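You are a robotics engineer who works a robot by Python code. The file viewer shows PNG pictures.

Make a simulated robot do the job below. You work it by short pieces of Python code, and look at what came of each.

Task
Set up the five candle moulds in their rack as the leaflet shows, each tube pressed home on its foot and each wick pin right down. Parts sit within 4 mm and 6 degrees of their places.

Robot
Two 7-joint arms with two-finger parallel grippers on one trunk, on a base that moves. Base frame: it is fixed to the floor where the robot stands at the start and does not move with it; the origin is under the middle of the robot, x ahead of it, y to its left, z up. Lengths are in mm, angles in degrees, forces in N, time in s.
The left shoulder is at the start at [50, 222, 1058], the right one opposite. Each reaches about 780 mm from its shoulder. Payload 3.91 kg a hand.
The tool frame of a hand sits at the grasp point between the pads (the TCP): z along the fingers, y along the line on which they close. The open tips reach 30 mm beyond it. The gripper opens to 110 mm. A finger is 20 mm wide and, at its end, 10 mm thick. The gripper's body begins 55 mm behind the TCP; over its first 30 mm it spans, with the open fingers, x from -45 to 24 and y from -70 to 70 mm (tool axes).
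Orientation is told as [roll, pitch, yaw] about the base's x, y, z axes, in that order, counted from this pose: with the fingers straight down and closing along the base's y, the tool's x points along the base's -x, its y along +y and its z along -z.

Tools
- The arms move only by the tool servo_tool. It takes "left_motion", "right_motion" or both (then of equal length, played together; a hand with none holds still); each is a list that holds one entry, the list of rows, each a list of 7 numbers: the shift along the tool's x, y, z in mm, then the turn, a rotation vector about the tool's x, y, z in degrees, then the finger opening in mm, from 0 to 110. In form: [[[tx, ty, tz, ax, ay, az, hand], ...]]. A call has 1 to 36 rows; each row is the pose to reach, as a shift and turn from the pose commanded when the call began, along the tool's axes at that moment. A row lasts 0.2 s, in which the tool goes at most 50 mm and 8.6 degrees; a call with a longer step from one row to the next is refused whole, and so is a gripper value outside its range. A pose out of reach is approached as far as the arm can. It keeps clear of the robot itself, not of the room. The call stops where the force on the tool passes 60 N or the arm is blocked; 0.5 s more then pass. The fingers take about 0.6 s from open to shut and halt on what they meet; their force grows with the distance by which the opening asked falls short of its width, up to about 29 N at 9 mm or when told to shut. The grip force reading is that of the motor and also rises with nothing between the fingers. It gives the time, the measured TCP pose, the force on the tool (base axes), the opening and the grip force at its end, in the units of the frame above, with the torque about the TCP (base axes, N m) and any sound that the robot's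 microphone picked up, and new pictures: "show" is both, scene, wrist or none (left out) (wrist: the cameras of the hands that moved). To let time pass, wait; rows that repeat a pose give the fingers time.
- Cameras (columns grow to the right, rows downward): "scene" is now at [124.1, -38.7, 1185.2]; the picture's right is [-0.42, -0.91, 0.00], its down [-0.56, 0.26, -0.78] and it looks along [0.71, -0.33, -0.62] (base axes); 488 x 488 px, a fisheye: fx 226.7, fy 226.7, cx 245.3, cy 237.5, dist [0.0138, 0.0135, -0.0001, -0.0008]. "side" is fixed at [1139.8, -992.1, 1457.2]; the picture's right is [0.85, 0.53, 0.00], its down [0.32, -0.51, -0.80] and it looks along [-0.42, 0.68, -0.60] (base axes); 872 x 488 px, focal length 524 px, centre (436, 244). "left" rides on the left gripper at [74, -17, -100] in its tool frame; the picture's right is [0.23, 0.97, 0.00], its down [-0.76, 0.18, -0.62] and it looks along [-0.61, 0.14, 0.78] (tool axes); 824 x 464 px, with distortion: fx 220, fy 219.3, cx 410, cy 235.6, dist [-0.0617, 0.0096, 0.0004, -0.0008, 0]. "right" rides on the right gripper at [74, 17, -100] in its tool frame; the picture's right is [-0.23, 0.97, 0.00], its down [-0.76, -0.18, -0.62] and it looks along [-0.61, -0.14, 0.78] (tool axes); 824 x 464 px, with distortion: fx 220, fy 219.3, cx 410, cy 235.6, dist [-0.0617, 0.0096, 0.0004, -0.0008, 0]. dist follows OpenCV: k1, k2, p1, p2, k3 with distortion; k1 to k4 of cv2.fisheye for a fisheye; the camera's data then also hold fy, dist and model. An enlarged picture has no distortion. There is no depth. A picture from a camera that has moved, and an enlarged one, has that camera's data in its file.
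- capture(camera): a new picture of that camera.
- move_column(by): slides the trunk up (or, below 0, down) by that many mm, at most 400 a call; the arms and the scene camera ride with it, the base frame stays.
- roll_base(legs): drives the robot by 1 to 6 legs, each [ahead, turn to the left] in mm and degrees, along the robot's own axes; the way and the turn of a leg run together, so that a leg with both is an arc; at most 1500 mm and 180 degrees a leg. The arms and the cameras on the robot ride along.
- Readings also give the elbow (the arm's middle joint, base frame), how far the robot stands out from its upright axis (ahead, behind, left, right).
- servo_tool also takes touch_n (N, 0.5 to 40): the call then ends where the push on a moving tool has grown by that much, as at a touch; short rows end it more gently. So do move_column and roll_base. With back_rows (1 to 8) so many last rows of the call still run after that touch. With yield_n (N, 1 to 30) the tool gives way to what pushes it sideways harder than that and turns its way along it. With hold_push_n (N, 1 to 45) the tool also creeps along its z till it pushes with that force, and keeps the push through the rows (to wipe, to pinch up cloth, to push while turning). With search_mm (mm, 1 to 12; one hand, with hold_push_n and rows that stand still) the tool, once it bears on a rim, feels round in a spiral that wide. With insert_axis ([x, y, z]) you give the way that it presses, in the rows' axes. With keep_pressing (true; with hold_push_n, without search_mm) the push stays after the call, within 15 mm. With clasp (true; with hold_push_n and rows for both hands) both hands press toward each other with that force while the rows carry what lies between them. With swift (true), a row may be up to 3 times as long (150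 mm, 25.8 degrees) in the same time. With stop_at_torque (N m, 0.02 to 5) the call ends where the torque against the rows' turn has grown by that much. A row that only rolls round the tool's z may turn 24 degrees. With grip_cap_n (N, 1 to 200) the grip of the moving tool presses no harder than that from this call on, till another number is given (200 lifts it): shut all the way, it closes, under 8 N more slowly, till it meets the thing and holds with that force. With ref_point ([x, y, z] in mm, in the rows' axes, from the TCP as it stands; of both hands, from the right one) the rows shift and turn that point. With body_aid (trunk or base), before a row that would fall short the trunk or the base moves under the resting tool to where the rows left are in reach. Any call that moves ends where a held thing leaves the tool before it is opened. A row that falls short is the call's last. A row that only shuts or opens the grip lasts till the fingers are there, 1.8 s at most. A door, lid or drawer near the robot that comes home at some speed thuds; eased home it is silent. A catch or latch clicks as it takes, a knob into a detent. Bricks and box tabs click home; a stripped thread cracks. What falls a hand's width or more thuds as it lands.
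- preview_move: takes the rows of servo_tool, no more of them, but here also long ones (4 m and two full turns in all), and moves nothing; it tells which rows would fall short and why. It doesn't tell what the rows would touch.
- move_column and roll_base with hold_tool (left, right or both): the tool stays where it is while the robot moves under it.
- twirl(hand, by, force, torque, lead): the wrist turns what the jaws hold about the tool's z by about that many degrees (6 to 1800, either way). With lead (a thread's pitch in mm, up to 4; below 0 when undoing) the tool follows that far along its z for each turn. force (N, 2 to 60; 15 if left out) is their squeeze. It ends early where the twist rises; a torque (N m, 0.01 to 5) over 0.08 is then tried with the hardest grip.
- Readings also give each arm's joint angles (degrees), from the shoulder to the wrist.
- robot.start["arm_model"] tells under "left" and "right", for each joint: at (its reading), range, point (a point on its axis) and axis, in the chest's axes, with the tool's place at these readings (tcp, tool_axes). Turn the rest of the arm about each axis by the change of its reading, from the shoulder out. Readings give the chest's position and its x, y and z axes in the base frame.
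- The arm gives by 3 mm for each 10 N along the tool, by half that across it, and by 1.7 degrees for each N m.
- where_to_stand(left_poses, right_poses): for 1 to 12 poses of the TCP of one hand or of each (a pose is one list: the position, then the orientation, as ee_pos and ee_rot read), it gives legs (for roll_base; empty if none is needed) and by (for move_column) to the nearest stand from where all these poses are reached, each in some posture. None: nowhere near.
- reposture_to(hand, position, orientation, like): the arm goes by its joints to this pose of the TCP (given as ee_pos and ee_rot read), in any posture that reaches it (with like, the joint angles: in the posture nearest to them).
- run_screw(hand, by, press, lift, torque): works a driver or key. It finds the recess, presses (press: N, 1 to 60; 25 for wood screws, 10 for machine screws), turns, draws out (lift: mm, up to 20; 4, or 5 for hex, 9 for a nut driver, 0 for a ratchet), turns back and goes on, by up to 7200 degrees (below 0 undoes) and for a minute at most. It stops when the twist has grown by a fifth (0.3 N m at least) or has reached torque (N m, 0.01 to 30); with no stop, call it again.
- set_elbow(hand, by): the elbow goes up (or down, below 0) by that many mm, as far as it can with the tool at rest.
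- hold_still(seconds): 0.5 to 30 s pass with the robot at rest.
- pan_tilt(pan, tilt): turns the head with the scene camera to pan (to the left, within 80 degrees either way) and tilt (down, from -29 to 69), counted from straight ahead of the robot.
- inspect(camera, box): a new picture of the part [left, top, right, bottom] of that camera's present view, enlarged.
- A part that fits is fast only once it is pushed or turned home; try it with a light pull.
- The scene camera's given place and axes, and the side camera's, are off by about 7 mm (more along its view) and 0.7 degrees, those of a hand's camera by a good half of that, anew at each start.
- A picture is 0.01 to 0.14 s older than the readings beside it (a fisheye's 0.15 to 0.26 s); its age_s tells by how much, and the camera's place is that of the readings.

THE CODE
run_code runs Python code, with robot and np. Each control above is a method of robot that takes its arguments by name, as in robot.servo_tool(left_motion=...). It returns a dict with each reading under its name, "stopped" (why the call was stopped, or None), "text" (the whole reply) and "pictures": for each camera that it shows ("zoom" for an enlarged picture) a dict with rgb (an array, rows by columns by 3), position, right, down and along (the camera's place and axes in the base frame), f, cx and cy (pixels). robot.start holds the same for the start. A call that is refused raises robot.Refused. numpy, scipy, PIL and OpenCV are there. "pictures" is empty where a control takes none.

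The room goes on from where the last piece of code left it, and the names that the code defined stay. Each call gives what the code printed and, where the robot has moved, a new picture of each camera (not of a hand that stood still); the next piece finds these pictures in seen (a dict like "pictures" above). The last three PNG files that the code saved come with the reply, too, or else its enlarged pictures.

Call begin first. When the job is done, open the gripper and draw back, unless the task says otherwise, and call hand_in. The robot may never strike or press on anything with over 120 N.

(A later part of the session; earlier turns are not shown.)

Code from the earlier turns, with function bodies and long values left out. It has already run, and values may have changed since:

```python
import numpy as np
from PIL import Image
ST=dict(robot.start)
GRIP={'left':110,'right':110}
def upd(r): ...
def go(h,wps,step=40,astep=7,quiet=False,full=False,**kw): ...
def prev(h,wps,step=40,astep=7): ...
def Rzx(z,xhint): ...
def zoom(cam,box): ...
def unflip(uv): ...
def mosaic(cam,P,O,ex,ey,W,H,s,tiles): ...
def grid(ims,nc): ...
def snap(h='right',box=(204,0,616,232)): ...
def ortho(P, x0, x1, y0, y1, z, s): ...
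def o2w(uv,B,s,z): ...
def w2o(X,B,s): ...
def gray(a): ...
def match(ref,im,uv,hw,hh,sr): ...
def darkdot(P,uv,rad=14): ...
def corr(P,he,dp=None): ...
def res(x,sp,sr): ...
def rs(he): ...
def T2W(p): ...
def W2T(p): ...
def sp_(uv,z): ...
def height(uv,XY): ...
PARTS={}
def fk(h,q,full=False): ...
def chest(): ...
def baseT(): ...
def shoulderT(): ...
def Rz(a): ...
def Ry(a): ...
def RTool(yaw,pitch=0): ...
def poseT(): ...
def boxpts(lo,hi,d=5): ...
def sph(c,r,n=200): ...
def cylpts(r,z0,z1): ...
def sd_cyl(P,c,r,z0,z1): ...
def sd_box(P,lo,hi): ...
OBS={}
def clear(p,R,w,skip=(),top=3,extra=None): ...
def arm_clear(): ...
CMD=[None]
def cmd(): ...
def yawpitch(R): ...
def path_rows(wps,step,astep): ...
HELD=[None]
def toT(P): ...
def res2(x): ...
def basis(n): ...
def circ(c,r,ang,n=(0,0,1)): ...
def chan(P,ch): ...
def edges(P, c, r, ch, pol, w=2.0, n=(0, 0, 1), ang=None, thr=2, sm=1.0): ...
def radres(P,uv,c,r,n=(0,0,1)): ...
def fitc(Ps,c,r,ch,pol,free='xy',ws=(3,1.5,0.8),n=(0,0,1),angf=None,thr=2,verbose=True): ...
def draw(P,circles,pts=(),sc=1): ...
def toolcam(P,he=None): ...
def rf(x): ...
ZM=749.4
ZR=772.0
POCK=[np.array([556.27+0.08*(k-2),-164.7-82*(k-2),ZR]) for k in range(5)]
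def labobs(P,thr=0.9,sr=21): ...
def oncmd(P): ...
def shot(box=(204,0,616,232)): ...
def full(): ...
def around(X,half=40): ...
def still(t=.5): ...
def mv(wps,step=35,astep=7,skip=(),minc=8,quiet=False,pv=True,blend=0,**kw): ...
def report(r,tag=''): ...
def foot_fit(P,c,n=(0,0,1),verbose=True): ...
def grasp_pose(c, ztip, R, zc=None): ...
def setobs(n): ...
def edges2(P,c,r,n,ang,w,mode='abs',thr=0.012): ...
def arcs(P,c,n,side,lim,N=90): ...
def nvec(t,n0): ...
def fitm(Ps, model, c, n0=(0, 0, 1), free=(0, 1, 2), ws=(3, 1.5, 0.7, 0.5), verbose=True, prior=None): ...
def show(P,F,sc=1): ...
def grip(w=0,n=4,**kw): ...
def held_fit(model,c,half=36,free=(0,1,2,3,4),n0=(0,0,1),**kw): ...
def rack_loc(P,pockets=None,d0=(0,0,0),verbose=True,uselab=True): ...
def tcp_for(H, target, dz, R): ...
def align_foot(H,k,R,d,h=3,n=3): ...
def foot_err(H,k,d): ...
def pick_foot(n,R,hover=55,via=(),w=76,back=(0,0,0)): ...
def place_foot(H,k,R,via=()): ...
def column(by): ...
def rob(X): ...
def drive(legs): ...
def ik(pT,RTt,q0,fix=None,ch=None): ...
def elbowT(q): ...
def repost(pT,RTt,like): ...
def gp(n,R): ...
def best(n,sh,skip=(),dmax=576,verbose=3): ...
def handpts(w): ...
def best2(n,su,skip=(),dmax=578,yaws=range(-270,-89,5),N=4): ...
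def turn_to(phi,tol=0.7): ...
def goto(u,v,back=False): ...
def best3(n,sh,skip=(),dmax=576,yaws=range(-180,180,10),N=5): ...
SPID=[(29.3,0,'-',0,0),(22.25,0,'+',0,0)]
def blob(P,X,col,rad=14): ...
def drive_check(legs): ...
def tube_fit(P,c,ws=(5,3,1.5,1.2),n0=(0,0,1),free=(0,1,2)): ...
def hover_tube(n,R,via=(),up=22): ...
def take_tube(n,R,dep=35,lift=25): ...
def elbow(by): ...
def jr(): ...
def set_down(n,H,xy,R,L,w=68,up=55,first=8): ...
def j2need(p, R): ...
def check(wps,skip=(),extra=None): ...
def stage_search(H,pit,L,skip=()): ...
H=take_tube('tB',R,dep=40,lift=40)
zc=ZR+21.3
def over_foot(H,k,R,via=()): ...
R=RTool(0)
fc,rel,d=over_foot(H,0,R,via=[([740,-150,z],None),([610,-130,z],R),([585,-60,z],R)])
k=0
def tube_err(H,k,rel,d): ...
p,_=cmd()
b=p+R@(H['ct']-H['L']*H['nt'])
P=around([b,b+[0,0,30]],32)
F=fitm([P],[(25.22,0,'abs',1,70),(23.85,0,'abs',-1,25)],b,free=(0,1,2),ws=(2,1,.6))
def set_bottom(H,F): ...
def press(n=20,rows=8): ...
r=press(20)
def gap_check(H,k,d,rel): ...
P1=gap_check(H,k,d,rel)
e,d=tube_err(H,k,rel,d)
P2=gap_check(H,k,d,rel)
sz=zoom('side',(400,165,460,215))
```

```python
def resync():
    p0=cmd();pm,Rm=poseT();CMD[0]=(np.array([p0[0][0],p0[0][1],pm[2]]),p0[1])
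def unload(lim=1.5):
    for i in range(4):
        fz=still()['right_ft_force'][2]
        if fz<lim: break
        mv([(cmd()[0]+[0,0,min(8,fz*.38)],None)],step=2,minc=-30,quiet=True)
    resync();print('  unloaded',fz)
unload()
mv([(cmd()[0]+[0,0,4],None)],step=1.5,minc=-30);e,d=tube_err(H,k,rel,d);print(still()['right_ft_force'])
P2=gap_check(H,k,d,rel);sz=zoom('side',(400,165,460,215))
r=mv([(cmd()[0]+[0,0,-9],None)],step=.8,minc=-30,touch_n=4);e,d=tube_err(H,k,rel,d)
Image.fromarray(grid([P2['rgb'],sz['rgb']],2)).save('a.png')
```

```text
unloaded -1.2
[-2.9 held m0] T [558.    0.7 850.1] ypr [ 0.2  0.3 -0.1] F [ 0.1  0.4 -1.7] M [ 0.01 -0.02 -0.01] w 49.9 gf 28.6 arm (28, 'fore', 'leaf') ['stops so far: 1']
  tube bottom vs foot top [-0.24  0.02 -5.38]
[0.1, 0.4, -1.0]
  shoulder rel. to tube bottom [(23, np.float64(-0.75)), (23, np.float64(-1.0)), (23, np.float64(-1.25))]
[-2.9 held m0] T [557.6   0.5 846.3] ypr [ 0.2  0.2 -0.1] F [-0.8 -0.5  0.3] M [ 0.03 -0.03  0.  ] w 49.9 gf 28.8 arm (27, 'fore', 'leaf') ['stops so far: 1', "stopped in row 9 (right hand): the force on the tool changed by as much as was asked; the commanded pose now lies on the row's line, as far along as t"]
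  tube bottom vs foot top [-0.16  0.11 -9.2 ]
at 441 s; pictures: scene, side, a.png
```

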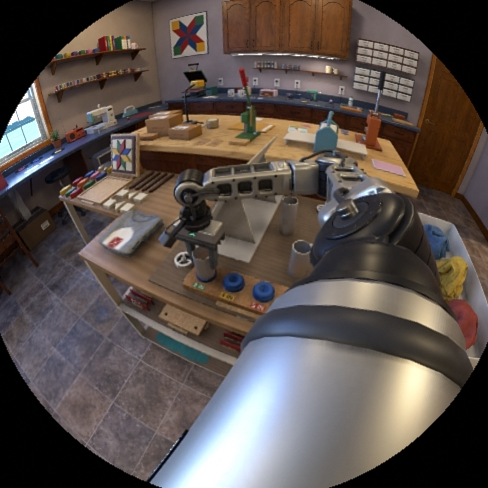

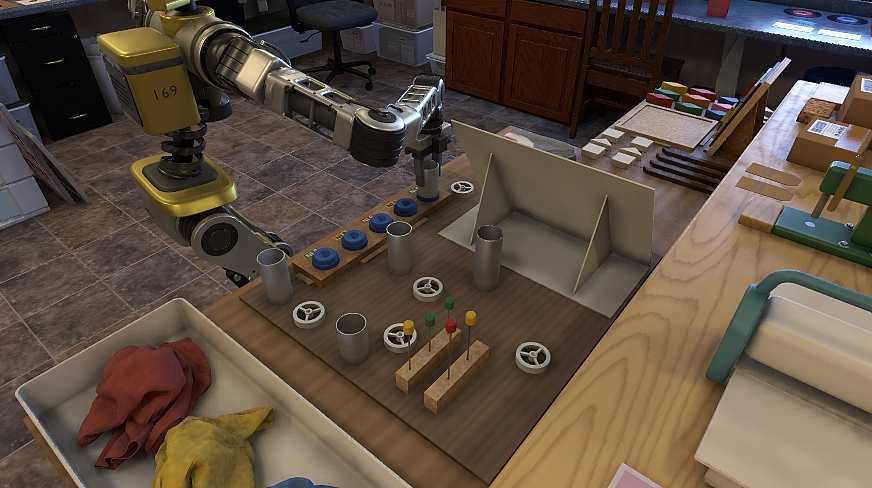

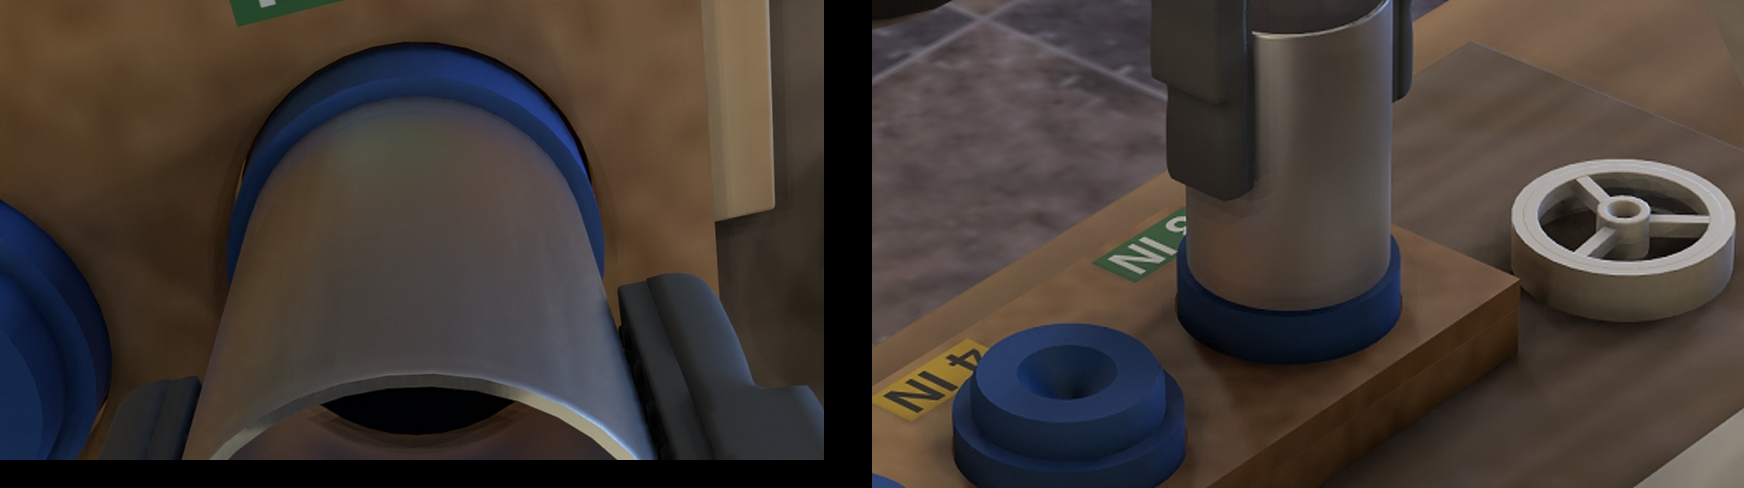

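```python
MC={}
def release_tube(H,k):
    HELD[0]=None;grip(64,quiet=True);top=ZR+11.3+{0:75,4:75,1:100.4,3:100.4,2:126}[k]
    OBS['m%d'%k]=(POCK[k][:2],25.6,ZR,top)
    mv([(np.r_[cmd()[0][:2],top+52],None)],step=12,minc=3)
    still();c=np.r_[POCK[k][:2],top];P=around(c,36);F=tube_fit(P,c);d=rack_loc(shot(),pockets=(),verbose=False);MC[k]=F['c']-POCK[k]-d;print('tube top rel. pocket',MC[k],d)
release_tube(H,0)
R=RTool(-20)
c=hover_tube('tD',R,via=[([560,-60,925],None),([600,-160,925],R)]);jr()
H=take_tube('tD',R,dep=42,lift=55);jr()
```

```text
[6.1 fing m0] T [558.1  -0.4 910. ] ypr [ 0.2  0.2 -0.1] F [ 0.  -0.3  0. ] M [0.01 0.02 0.02] w 64.1 gf 0.1 arm (53, 'fore', 'leaf') ['stops so far: 1']
  fit [555.93  -0.43 856.59   0.     0.  ] inl 226 / 240 med [0.01, -0.01]
tube top rel. pocket [ 1.    0.26 84.93] [-1.18  0.01 -0.34]
[24.1 fing tD] T [ 671.3 -225.6  904.4] ypr [-20.4  -0.4   0.3] F [-0.2 -0.4  0.2] M [0.01 0.02 0.04] w 65.8 gf 0.1 arm (146, 'fore', 'leaf') ['stops so far: 1']
  fit [ 673.04 -226.97  848.75    0.      0.  ] inl 225 / 238 med [0.02, -0.02]
   q [49.4, 129.1, -78.4, 126.0, -81.7, 58.7, -80.3] elbow [ 604. -466. 1238.]
[7.5 fing tD] T [ 675.1 -226.9  835.1] ypr [-20.3   0.1  -0.1] F [ 0.7  0.7 -0.5] M [ 0.01 -0.04  0.01] w 65.8 gf 0.0 arm (128, 'fore', 'tD') ['stops so far: 1']
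[-25.5 fing tD] T [ 675.  -227.   837.1] ypr [-20.4  -0.1   0. ] F [-0.2 -0.3  0.8] M [ 0.   -0.01  0.02] w 50.6 gf 29.0 arm (127, 'fore', 'tD') ['stops so far: 1']
[71.1 fing table] T [ 674.8 -230.   892.5] ypr [-20.4   0.    0. ] F [ 0.3  0.8 -0.2] M [-0.03  0.02 -0.01] w 50.6 gf 28.9 arm (146, 'fore', 'leaf') ['stops so far: 1']
  fit [ 671.15 -226.42  905.74    0.      0.  ] inl 219 / 237 med [0.04, -0.09]
[  1.96  -0.13 -13.99]
   q [48.5, 128.4, -80.1, 125.3, -82.1, 56.6, -81.0] elbow [ 608. -460. 1241.]
at 455 s; pictures: scene, right, side, a.png, b.png
```

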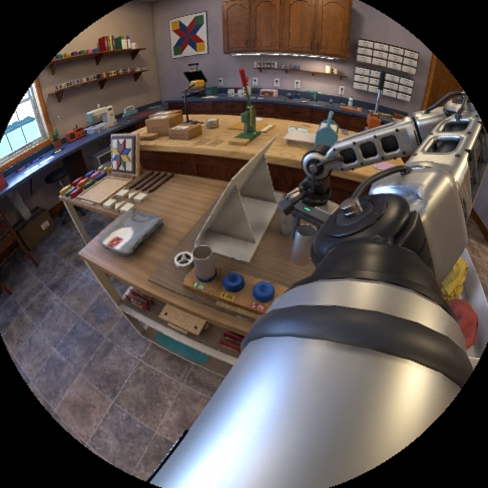

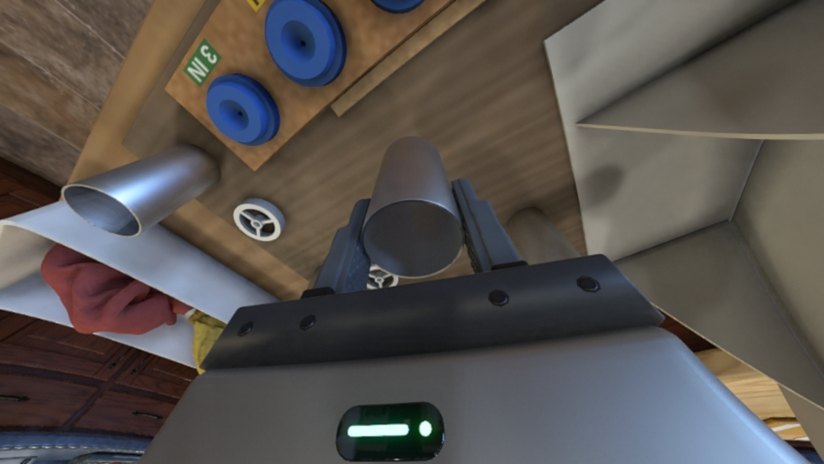

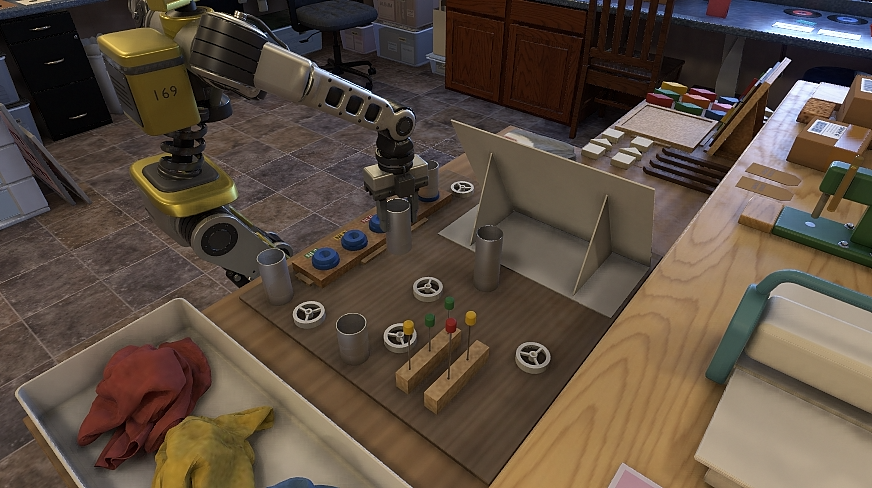

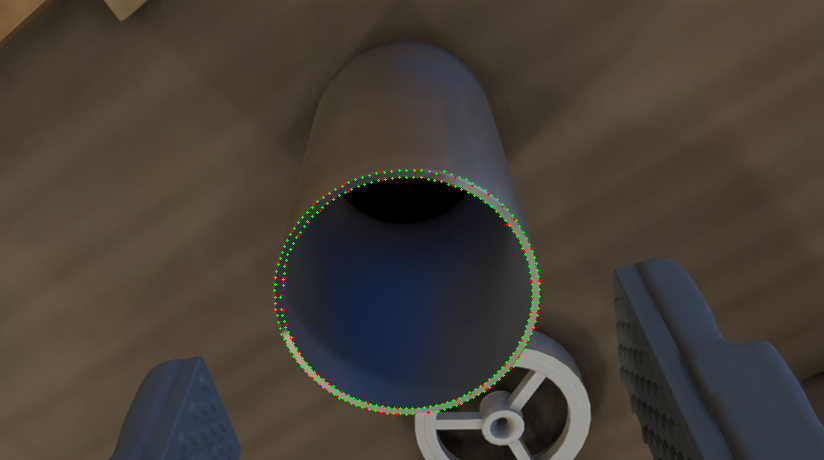

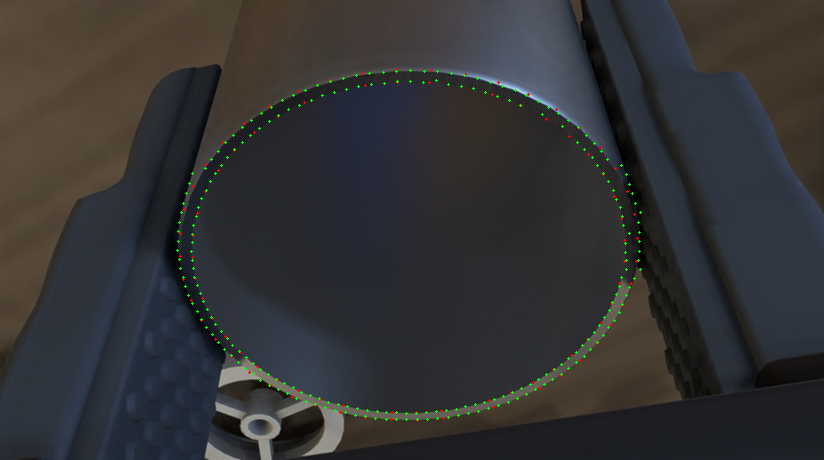

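```python
TL_={'tA':99.5,'tB':74.1,'tC':124.9,'tD':99.5,'tE':74.1}
REL={0:np.array([-.3,.5,21.3]),1:np.array([-.7,.6,21.3]),2:np.array([.1,.8,21.3]),3:np.array([-.4,-.3,21.3]),4:np.array([-.5,.4,21.3])}
def mount_tube(H,k,R,via=()):
    rel=REL[k];fc=POCK[k]+rel
    mv(list(via)+[(tcp_for(H,fc+[0,0,25],-H['L'],R),R)],step=18,blend=.4,minc=8);jr()
    e,d=tube_err(H,k,rel,np.zeros(3))
    mv([(cmd()[0]-e+[0,0,6],None)],step=8,minc=0,quiet=True);e,d=tube_err(H,k,rel,d)
    p,_=cmd();b=p+R@(H['ct']-H['L']*H['nt']);P=around([b,b+[0,0,20]],32)
    F=fitm([P],[(25.22,0,'abs',1,70)],b,free=(0,1),ws=(2.5,1.2,.6));print('  bottom dev',F['c']-b)
    assert F['inl']>30 and np.linalg.norm(F['c']-b)<2.5
    set_bottom(H,F);e,d=tube_err(H,k,rel,d)
    mv([(cmd()[0]-e+[0,0,2],None)],step=4,minc=-5,quiet=True);e,d=tube_err(H,k,rel,d)
    r=mv([(cmd()[0]-e+[0,0,-15],None)],step=.8,minc=-30,touch_n=6);e,d=tube_err(H,k,rel,d)
    assert e[2]<-4
    r=press(20);e,d=tube_err(H,k,rel,d);z0=e[2]
    P1=gap_check(H,k,d,rel)
    unload()
    mv([(cmd()[0]+[0,0,3.5],None)],step=1.5,minc=-30);e,d=tube_err(H,k,rel,d)
    P2=gap_check(H,k,d,rel)
    r=mv([(cmd()[0]+[0,0,-9],None)],step=.8,minc=-30,touch_n=4);e,d=tube_err(H,k,rel,d)
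    Image.fromarray(grid([show(P,F),P1['rgb'],P2['rgb']],2)).save('a.png')
    assert e[2]<z0+1.2
H['L']=TL_['tD'];R=RTool(0);z=tcp_for(H,[0,0,zc+28],-H['L'],R)[2]
mount_tube(H,1,R,via=[([665,-215,z],None),([590,-130,z],R)])
```

```text
[22.9 held m1] T [558.9 -81.5 903.4] ypr [-0.3 -0.1 -0.1] F [-0.5 -0.2 -0.5] M [-0.02  0.01  0.02] w 50.6 gf 29.0 arm (78, 'fore', 'leaf') ['stops so far: 1']
   q [45.7, 94.1, -54.2, 129.6, -93.3, 81.7, -61.0] elbow [ 675. -342. 1136.]
  tube bottom vs foot top [ 0.8  -0.27 25.45]
  tube bottom vs foot top [ 0.02 -0.88  6.12]
  fit [554.27 -81.41 798.68   0.     0.  ] inl 47 / 47 med [0.0]
  bottom dev [-1.    0.24  0.  ]
  tube L 99.5 axis [-0.01 -0.   -1.  ]
  tube bottom vs foot top [-1.08 -0.58  6.14]
  tube bottom vs foot top [0.01 0.39 2.25]
[-3.8 held m1] T [557.7 -81.1 868.9] ypr [-0.3 -0.1 -0.1] F [-0.4 -0.3  0.1] M [-0.01 -0.04  0.  ] w 50.6 gf 29.0 arm (61, 'fore', 'leaf') ['heard: snap', 'stops so far: 1', "stopped in row 19 (right hand): the force on the tool changed by as much as was asked; the commanded pose now lies on the row's line, as far along as "]
  tube bottom vs foot top [ 0.44  0.4  -9.75]
press T [557.6 -80.8 868.8] ypr [-0.3 -0.2 -0.1] F [ 0.6 -3.1 20.5] M [-0.21  0.09 -0.01] w 50.6 gf 28.9 arm (63, 'fore', 'leaf') ['stops so far: 1']
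  tube bottom vs foot top [ 0.37  0.7  -9.91]
  shoulder rel. to tube bottom [(23, np.float64(-0.75)), (23, np.float64(-1.0)), (19, np.float64(-1.25))]
  unloaded -1.6
[-3.7 held m1] T [558.7 -81.5 870.8] ypr [-0.3  0.  -0.1] F [-0.   0.2 -1.1] M [ 0.04 -0.   -0.03] w 50.6 gf 29.0 arm (63, 'fore', 'leaf') ['stops so far: 1']
  tube bottom vs foot top [ 0.18  0.64 -6.74]
  shoulder rel. to tube bottom [(24, np.float64(-1.0)), (23, np.float64(-0.75)), (20, np.float64(-1.25))]
[-3.7 held m1] T [559.6 -81.9 867.8] ypr [-0.3 -0.1 -0.1] F [ 0.4 -0.3  0.2] M [-0.04 -0.01  0.  ] w 50.6 gf 28.7 arm (61, 'fore', 'leaf') ['stops so far: 1', "stopped in row 7 (right hand): the force on the tool changed by as much as was asked; the commanded pose now lies on the row's line, as far along as t"]
  tube bottom vs foot top [ 0.55  0.75 -9.76]
at 474 s; pictures: scene, right, side, a.png
```

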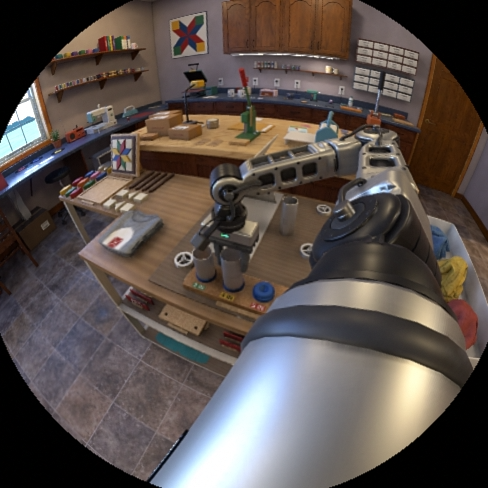

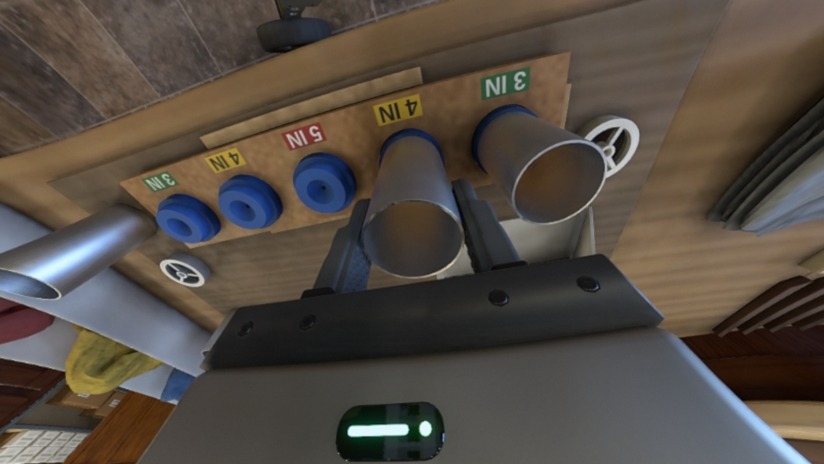

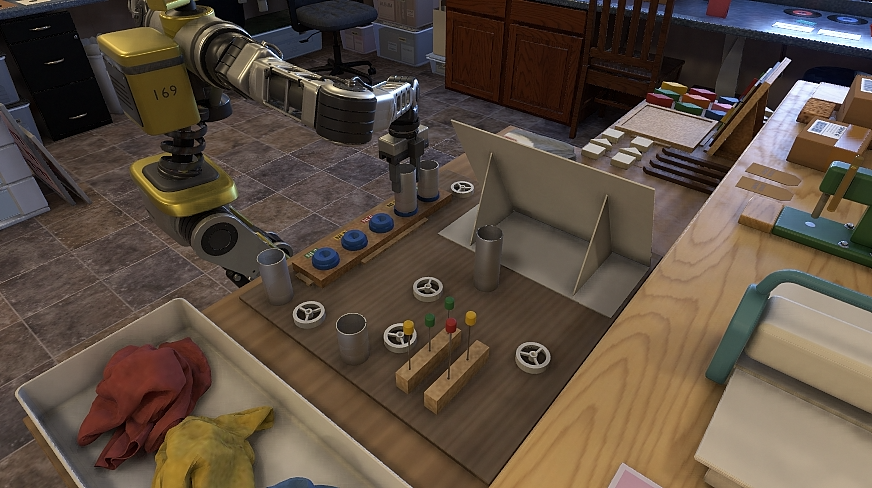

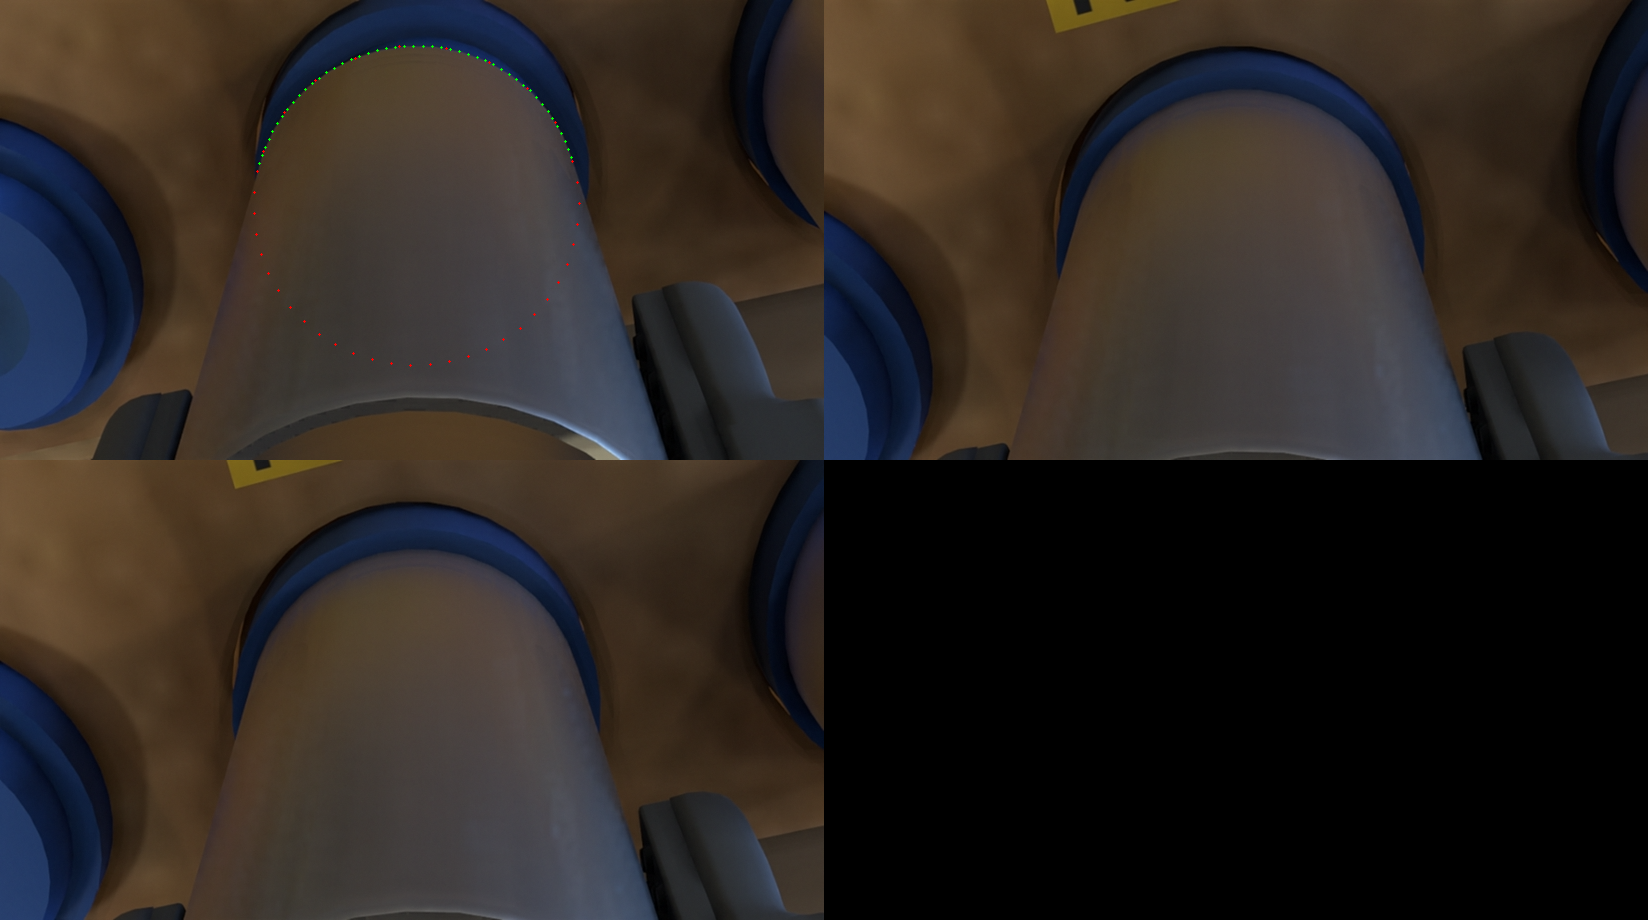

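```python
release_tube(H,1)
R=RTool(-15)
c=hover_tube('tC',R,via=[([600,-150,950],None),([760,-170,950],R)]);jr()
H=take_tube('tC',R,dep=42,lift=55);jr()
R=RTool(0);z=tcp_for(H,[0,0,zc+28],-H['L'],R)[2]
mv([([820,-165,z],None),([640,-168,z],R)],step=20);jr()
```

```text
[5.0 fing m1] T [558.1 -82.4 936.5] ypr [-0.3 -0.1 -0.1] F [-0.1 -1.1  0.3] M [0.03 0.01 0.  ] w 63.7 gf 0.2 arm (100, 'fore', 'leaf') ['stops so far: 1']
  fit [557.31 -80.79 880.84   0.     0.  ] inl 230 / 239 med [0.01, -0.03]
tube top rel. pocket [  0.88   1.22 110.69] [ 0.23  0.69 -1.85]
[19.8 fing tC] T [ 838.1 -152.2  927.2] ypr [-14.8   0.    0.1] F [-1.1  0.4 -0.1] M [-0.02 -0.01  0.01] w 65.7 gf 0.0 arm (96, 'fore', 'leaf') ['stops so far: 1']
  fit [ 837.89 -153.69  874.49    0.      0.  ] inl 232 / 240 med [0.02, -0.02]
   q [46.2, 104.0, -60.9, 77.4, -77.5, 78.8, -108.2] elbow [ 670. -379. 1169.]
[7.5 fing tC] T [ 839.4 -152.5  862.2] ypr [-15.1  -0.1   0.2] F [-0.2 -0.5  0.3] M [0.03 0.   0.02] w 65.7 gf 0.1 arm (65, 'fore', 'leaf') ['stops so far: 1']
[-25.5 fing tC] T [ 839.5 -152.6  862.2] ypr [-15.1  -0.2   0.2] F [-0.8 -0.7 -0.7] M [-0.02  0.04 -0.03] w 50.5 gf 29.1 arm (64, 'fore', 'leaf') ['stops so far: 1']
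[41.0 cam leaf] T [ 837.7 -152.6  919.8] ypr [-15.1  -0.2   0.2] F [-0.8  0.6 -0.5] M [ 0.02  0.02 -0.01] w 50.5 gf 28.9 arm (91, 'fore', 'leaf') ['stops so far: 1']
  fit [ 838.71 -154.02  930.49    0.      0.  ] inl 217 / 240 med [0.06, -0.06]
[ -0.88  -0.11 -13.  ]
   q [44.5, 104.4, -61.5, 78.1, -76.5, 76.5, -108.2] elbow [ 668. -381. 1168.]
[42.3 held m2] T [ 640.1 -168.1  934.6] ypr [0.  0.  0.2] F [-1.1 -0.4 -1.1] M [-0.01 -0.01 -0.04] w 50.5 gf 28.7 arm (111, 'fore', 'leaf') ['stops so far: 1']
   q [49.4, 121.1, -64.7, 128.2, -80.7, 69.6, -87.9] elbow [ 630. -439. 1222.]
at 492 s; pictures: scene, right, side, a.png, b.png
```

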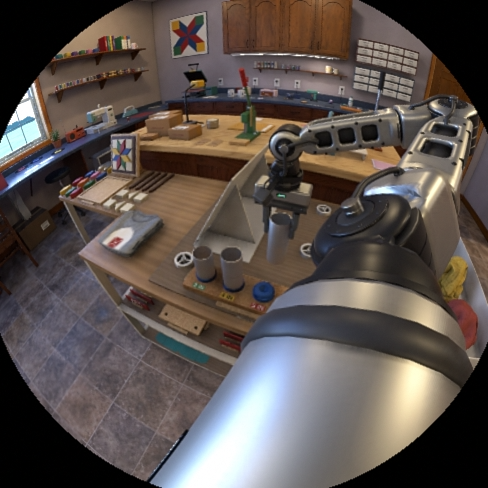

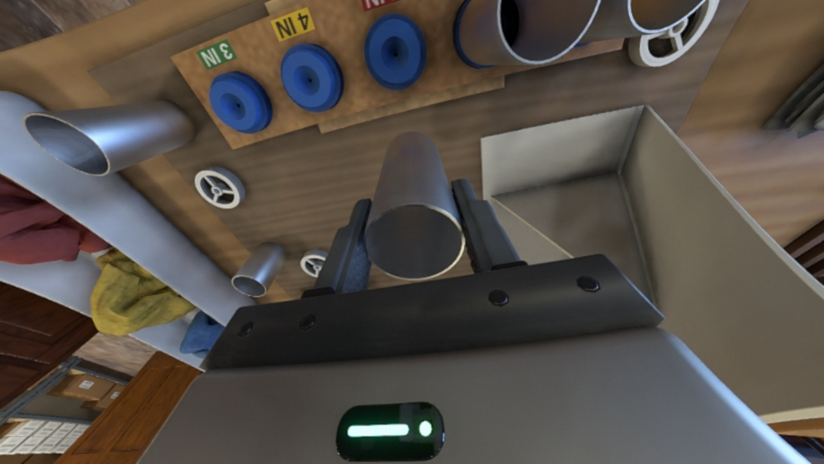

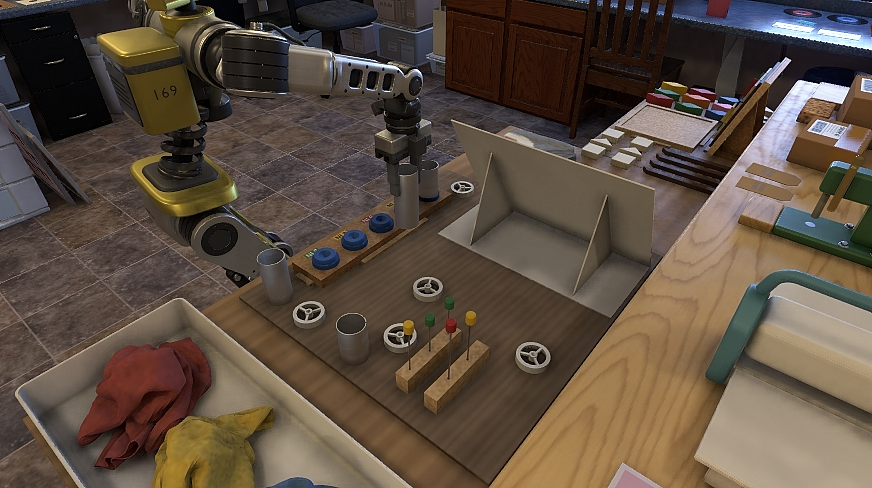

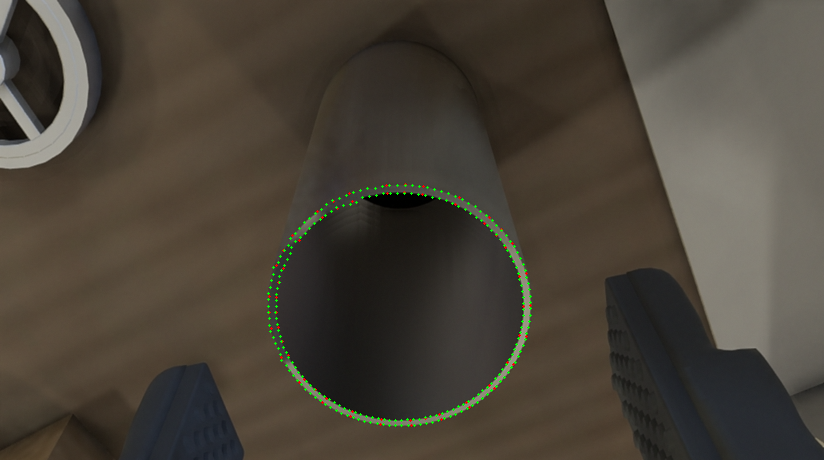

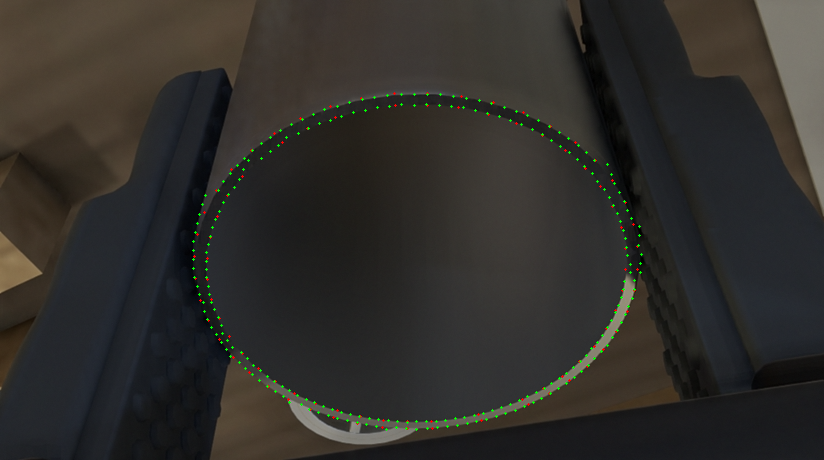

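```python
mount_tube(H,2,R)
```

```text
[25.0 held m2] T [ 555.1 -162.9  928.6] ypr [-0.2  0.2 -0.1] F [ 0.5 -0.3 -0.9] M [-0.03 -0.    0.02] w 50.5 gf 28.9 arm (134, 'fore', 'leaf') ['stops so far: 1']
   q [48.8, 116.9, -60.0, 142.8, -85.3, 71.5, -68.1] elbow [ 639. -422. 1208.]
  tube bottom vs foot top [ 0.35 -0.47 26.39]
  tube bottom vs foot top [-0.03  0.49  6.1 ]
  fit [ 554.31 -163.18  797.26    0.      0.  ] inl 47 / 47 med [0.0]
  bottom dev [-1.55 -0.09  0.  ]
  tube L 124.9 axis [-0.01  0.   -1.  ]
  tube bottom vs foot top [-1.27  0.54  6.11]
  tube bottom vs foot top [ 0.16 -0.21  2.93]
[-3.7 held m2] T [ 557.3 -163.7  895.1] ypr [ 0.1  0.2 -0.1] F [0.1 0.5 0.3] M [ 0.01 -0.02  0.  ] w 50.5 gf 29.7 arm (117, 'fore', 'leaf') ['heard: snap', 'stops so far: 1', "stopped in row 19 (right hand): the force on the tool changed by as much as was asked; the commanded pose now lies on the row's line, as far along as "]
  tube bottom vs foot top [ 0.03  0.07 -8.27]
press T [ 555.8 -163.6  893. ] ypr [ 0.  -0.1 -0.1] F [-0.8 -2.4 19.5] M [-0.15  0.03 -0.02] w 50.5 gf 29.4 arm (117, 'fore', 'leaf') ['stops so far: 1']
  tube bottom vs foot top [ 0.06  0.11 -9.79]
  shoulder rel. to tube bottom [(23, np.float64(-1.0)), (23, np.float64(-1.25)), (21, np.float64(-0.75))]
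  unloaded -2.4
[-3.7 held m2] T [ 557.5 -164.2  899.2] ypr [-0.2  0.1 -0.1] F [ 0.2 -0.5 -1.1] M [ 0.01  0.07 -0.02] w 50.5 gf 29.0 arm (117, 'fore', 'leaf') ['stops so far: 1']
  tube bottom vs foot top [ 0.01  0.26 -5.67]
  shoulder rel. to tube bottom [(23, np.float64(-0.75)), (23, np.float64(-1.0)), (20, np.float64(-1.25))]
[-3.7 held m2] T [ 556.5 -162.8  894.8] ypr [-0.2  0.  -0.1] F [-1.2 -0.5 -0.5] M [ 0.01  0.01 -0.03] w 50.5 gf 29.3 arm (116, 'fore', 'leaf') ['stops so far: 1', "stopped in row 8 (right hand): the force on the tool changed by as much as was asked; the commanded pose now lies on the row's line, as far along as t"]
  tube bottom vs foot top [ 0.02  0.2  -9.54]
at 510 s; pictures: scene, right, side, a.png
```

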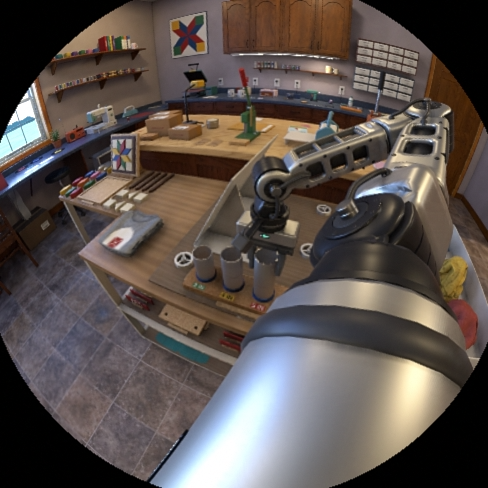

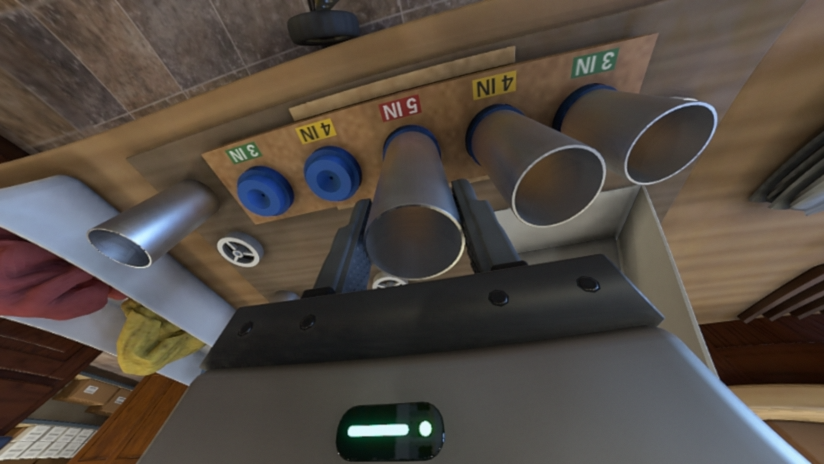

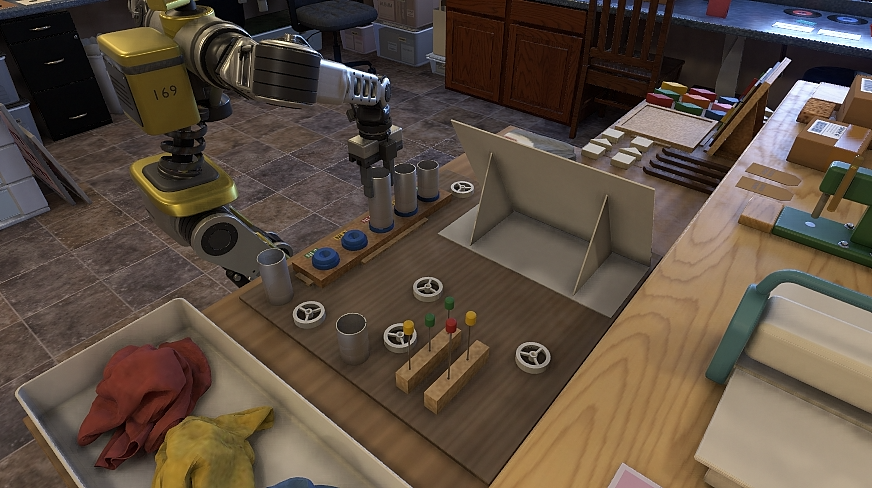

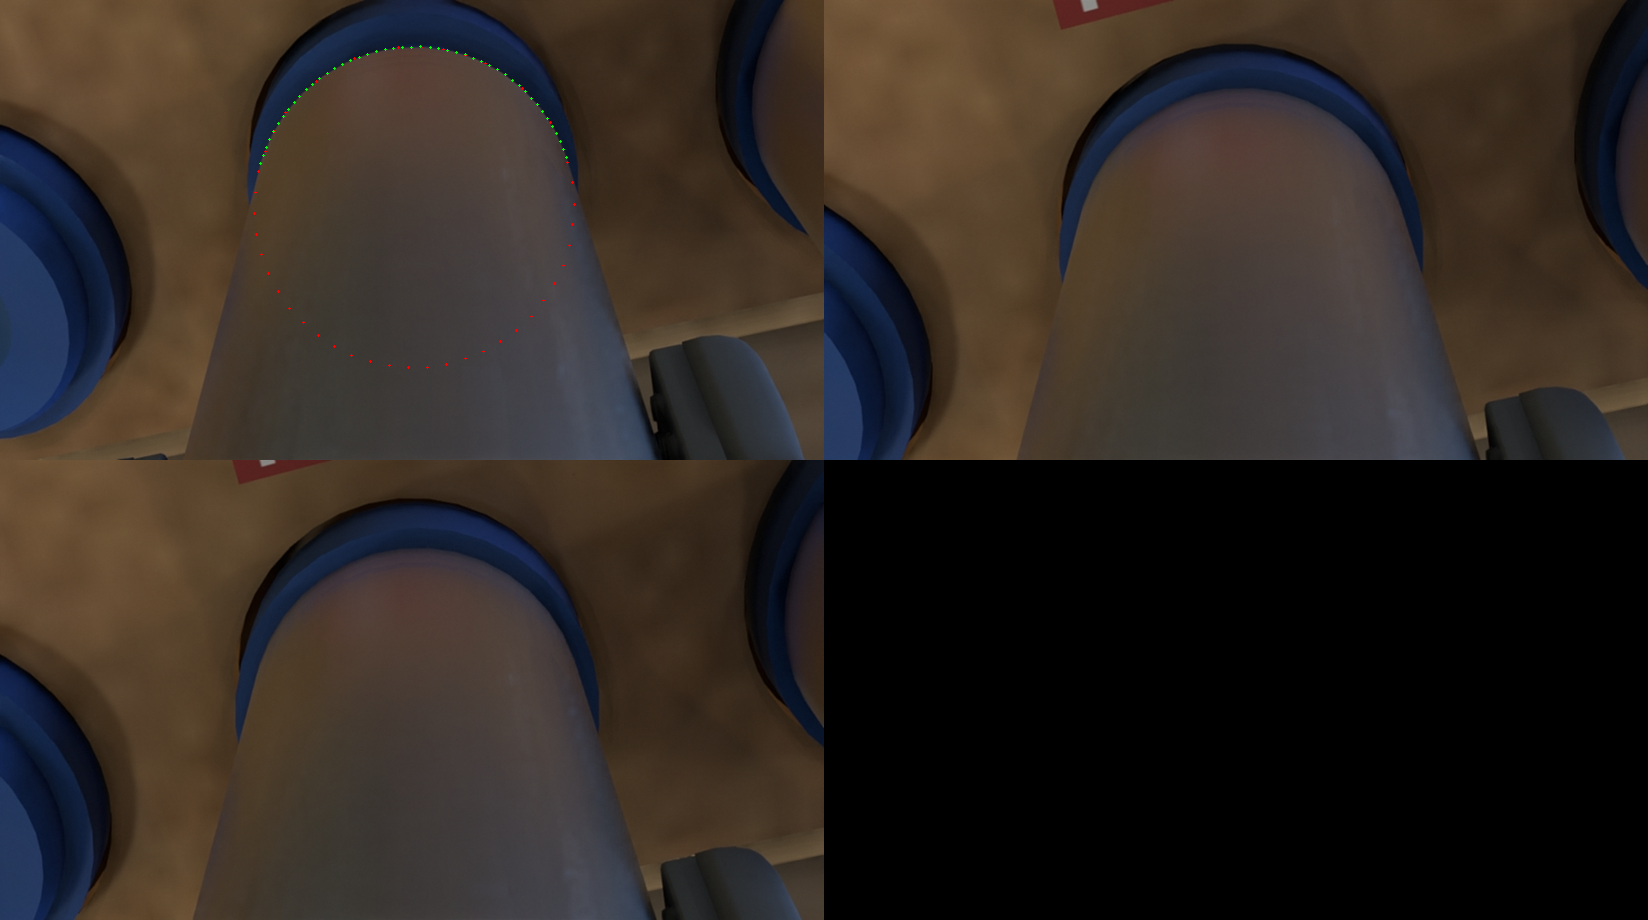

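```python
mv([(cmd()[0]+[0,0,0.2],None)],minc=-30,quiet=True)
try: release_tube(H,2)
except Exception as ex: print('EX',ex);raise
mv([([620,-180,965],RTool(-20)),([740,-220,970],RTool(-120)),([850,-240,960],RTool(-180,10),76)],step=25);jr()
column(-90)
R=RTool(-182,19);g=grasp_pose(PARTS['w5'],ZM+5.5,R,ZM+9.5)
mv([(g+[-15,3,62],R)],step=18,blend=.4);jr()
ZW=ZM+14
still();P=around([*PARTS['w5'][:2],ZW],40);F=fitm([P],SPID,[*PARTS['w5'][:2],ZW],ws=(4,2,1,.6))
Image.fromarray(show(P,F,2)).save('a.png')
```

```text
[5.1 fing m2] T [ 557.4 -163.4  961.1] ypr [-0.2  0.   0. ] F [ 0.2 -0.6 -0.4] M [ 0.   -0.02 -0.01] w 64.6 gf 0.0 arm (153, 'fore', 'leaf') ['stops so far: 1']
  fit [ 556.61 -163.23  906.78    0.      0.  ] inl 230 / 240 med [0.01, -0.02]
tube top rel. pocket [  1.21   0.73 136.34] [-0.87  0.74 -1.56]
[23.4 fing m2] T [ 849.6 -237.8  960. ] ypr [179.9  10.2   0. ] F [ 0.1  0.3 -0.4] M [-0.02 -0.    0.  ] w 76.4 gf 0.0 arm (181, 'fore', 'leaf') ['stops so far: 1']
   q [32.3, 125.5, -67.4, 90.5, -65.9, 57.5, 50.3] elbow [ 619. -418. 1262.]
col T [ 849.7 -238.8  872.2] ypr [-179.9   10.2    0. ] F [-0.2  0.3  0.2] M [-0.02 -0.01  0.  ] w 76.4 gf 0.1 arm (149, 'fore', 'leaf') ['stops so far: 1']
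  shoulder [ 382. -304. 1035.]
[25.3 fing pG2] T [ 992.5 -260.2  842.5] ypr [178.1  18.4   0. ] F [ 0.7 -0.5 -0.4] M [0.01 0.   0.05] w 76.4 gf 0.0 arm (107, 'fore', 'pY2') ['stops so far: 1']
   q [29.7, 103.5, -62.6, 47.6, -68.5, 59.5, 31.0] elbow [ 671. -361. 1086.]
  fit [1016.07 -264.47  762.82    0.      0.  ] inl 176 / 236 med [-0.0, -0.13]
at 524 s; pictures: scene, right, left, side, a.png
```

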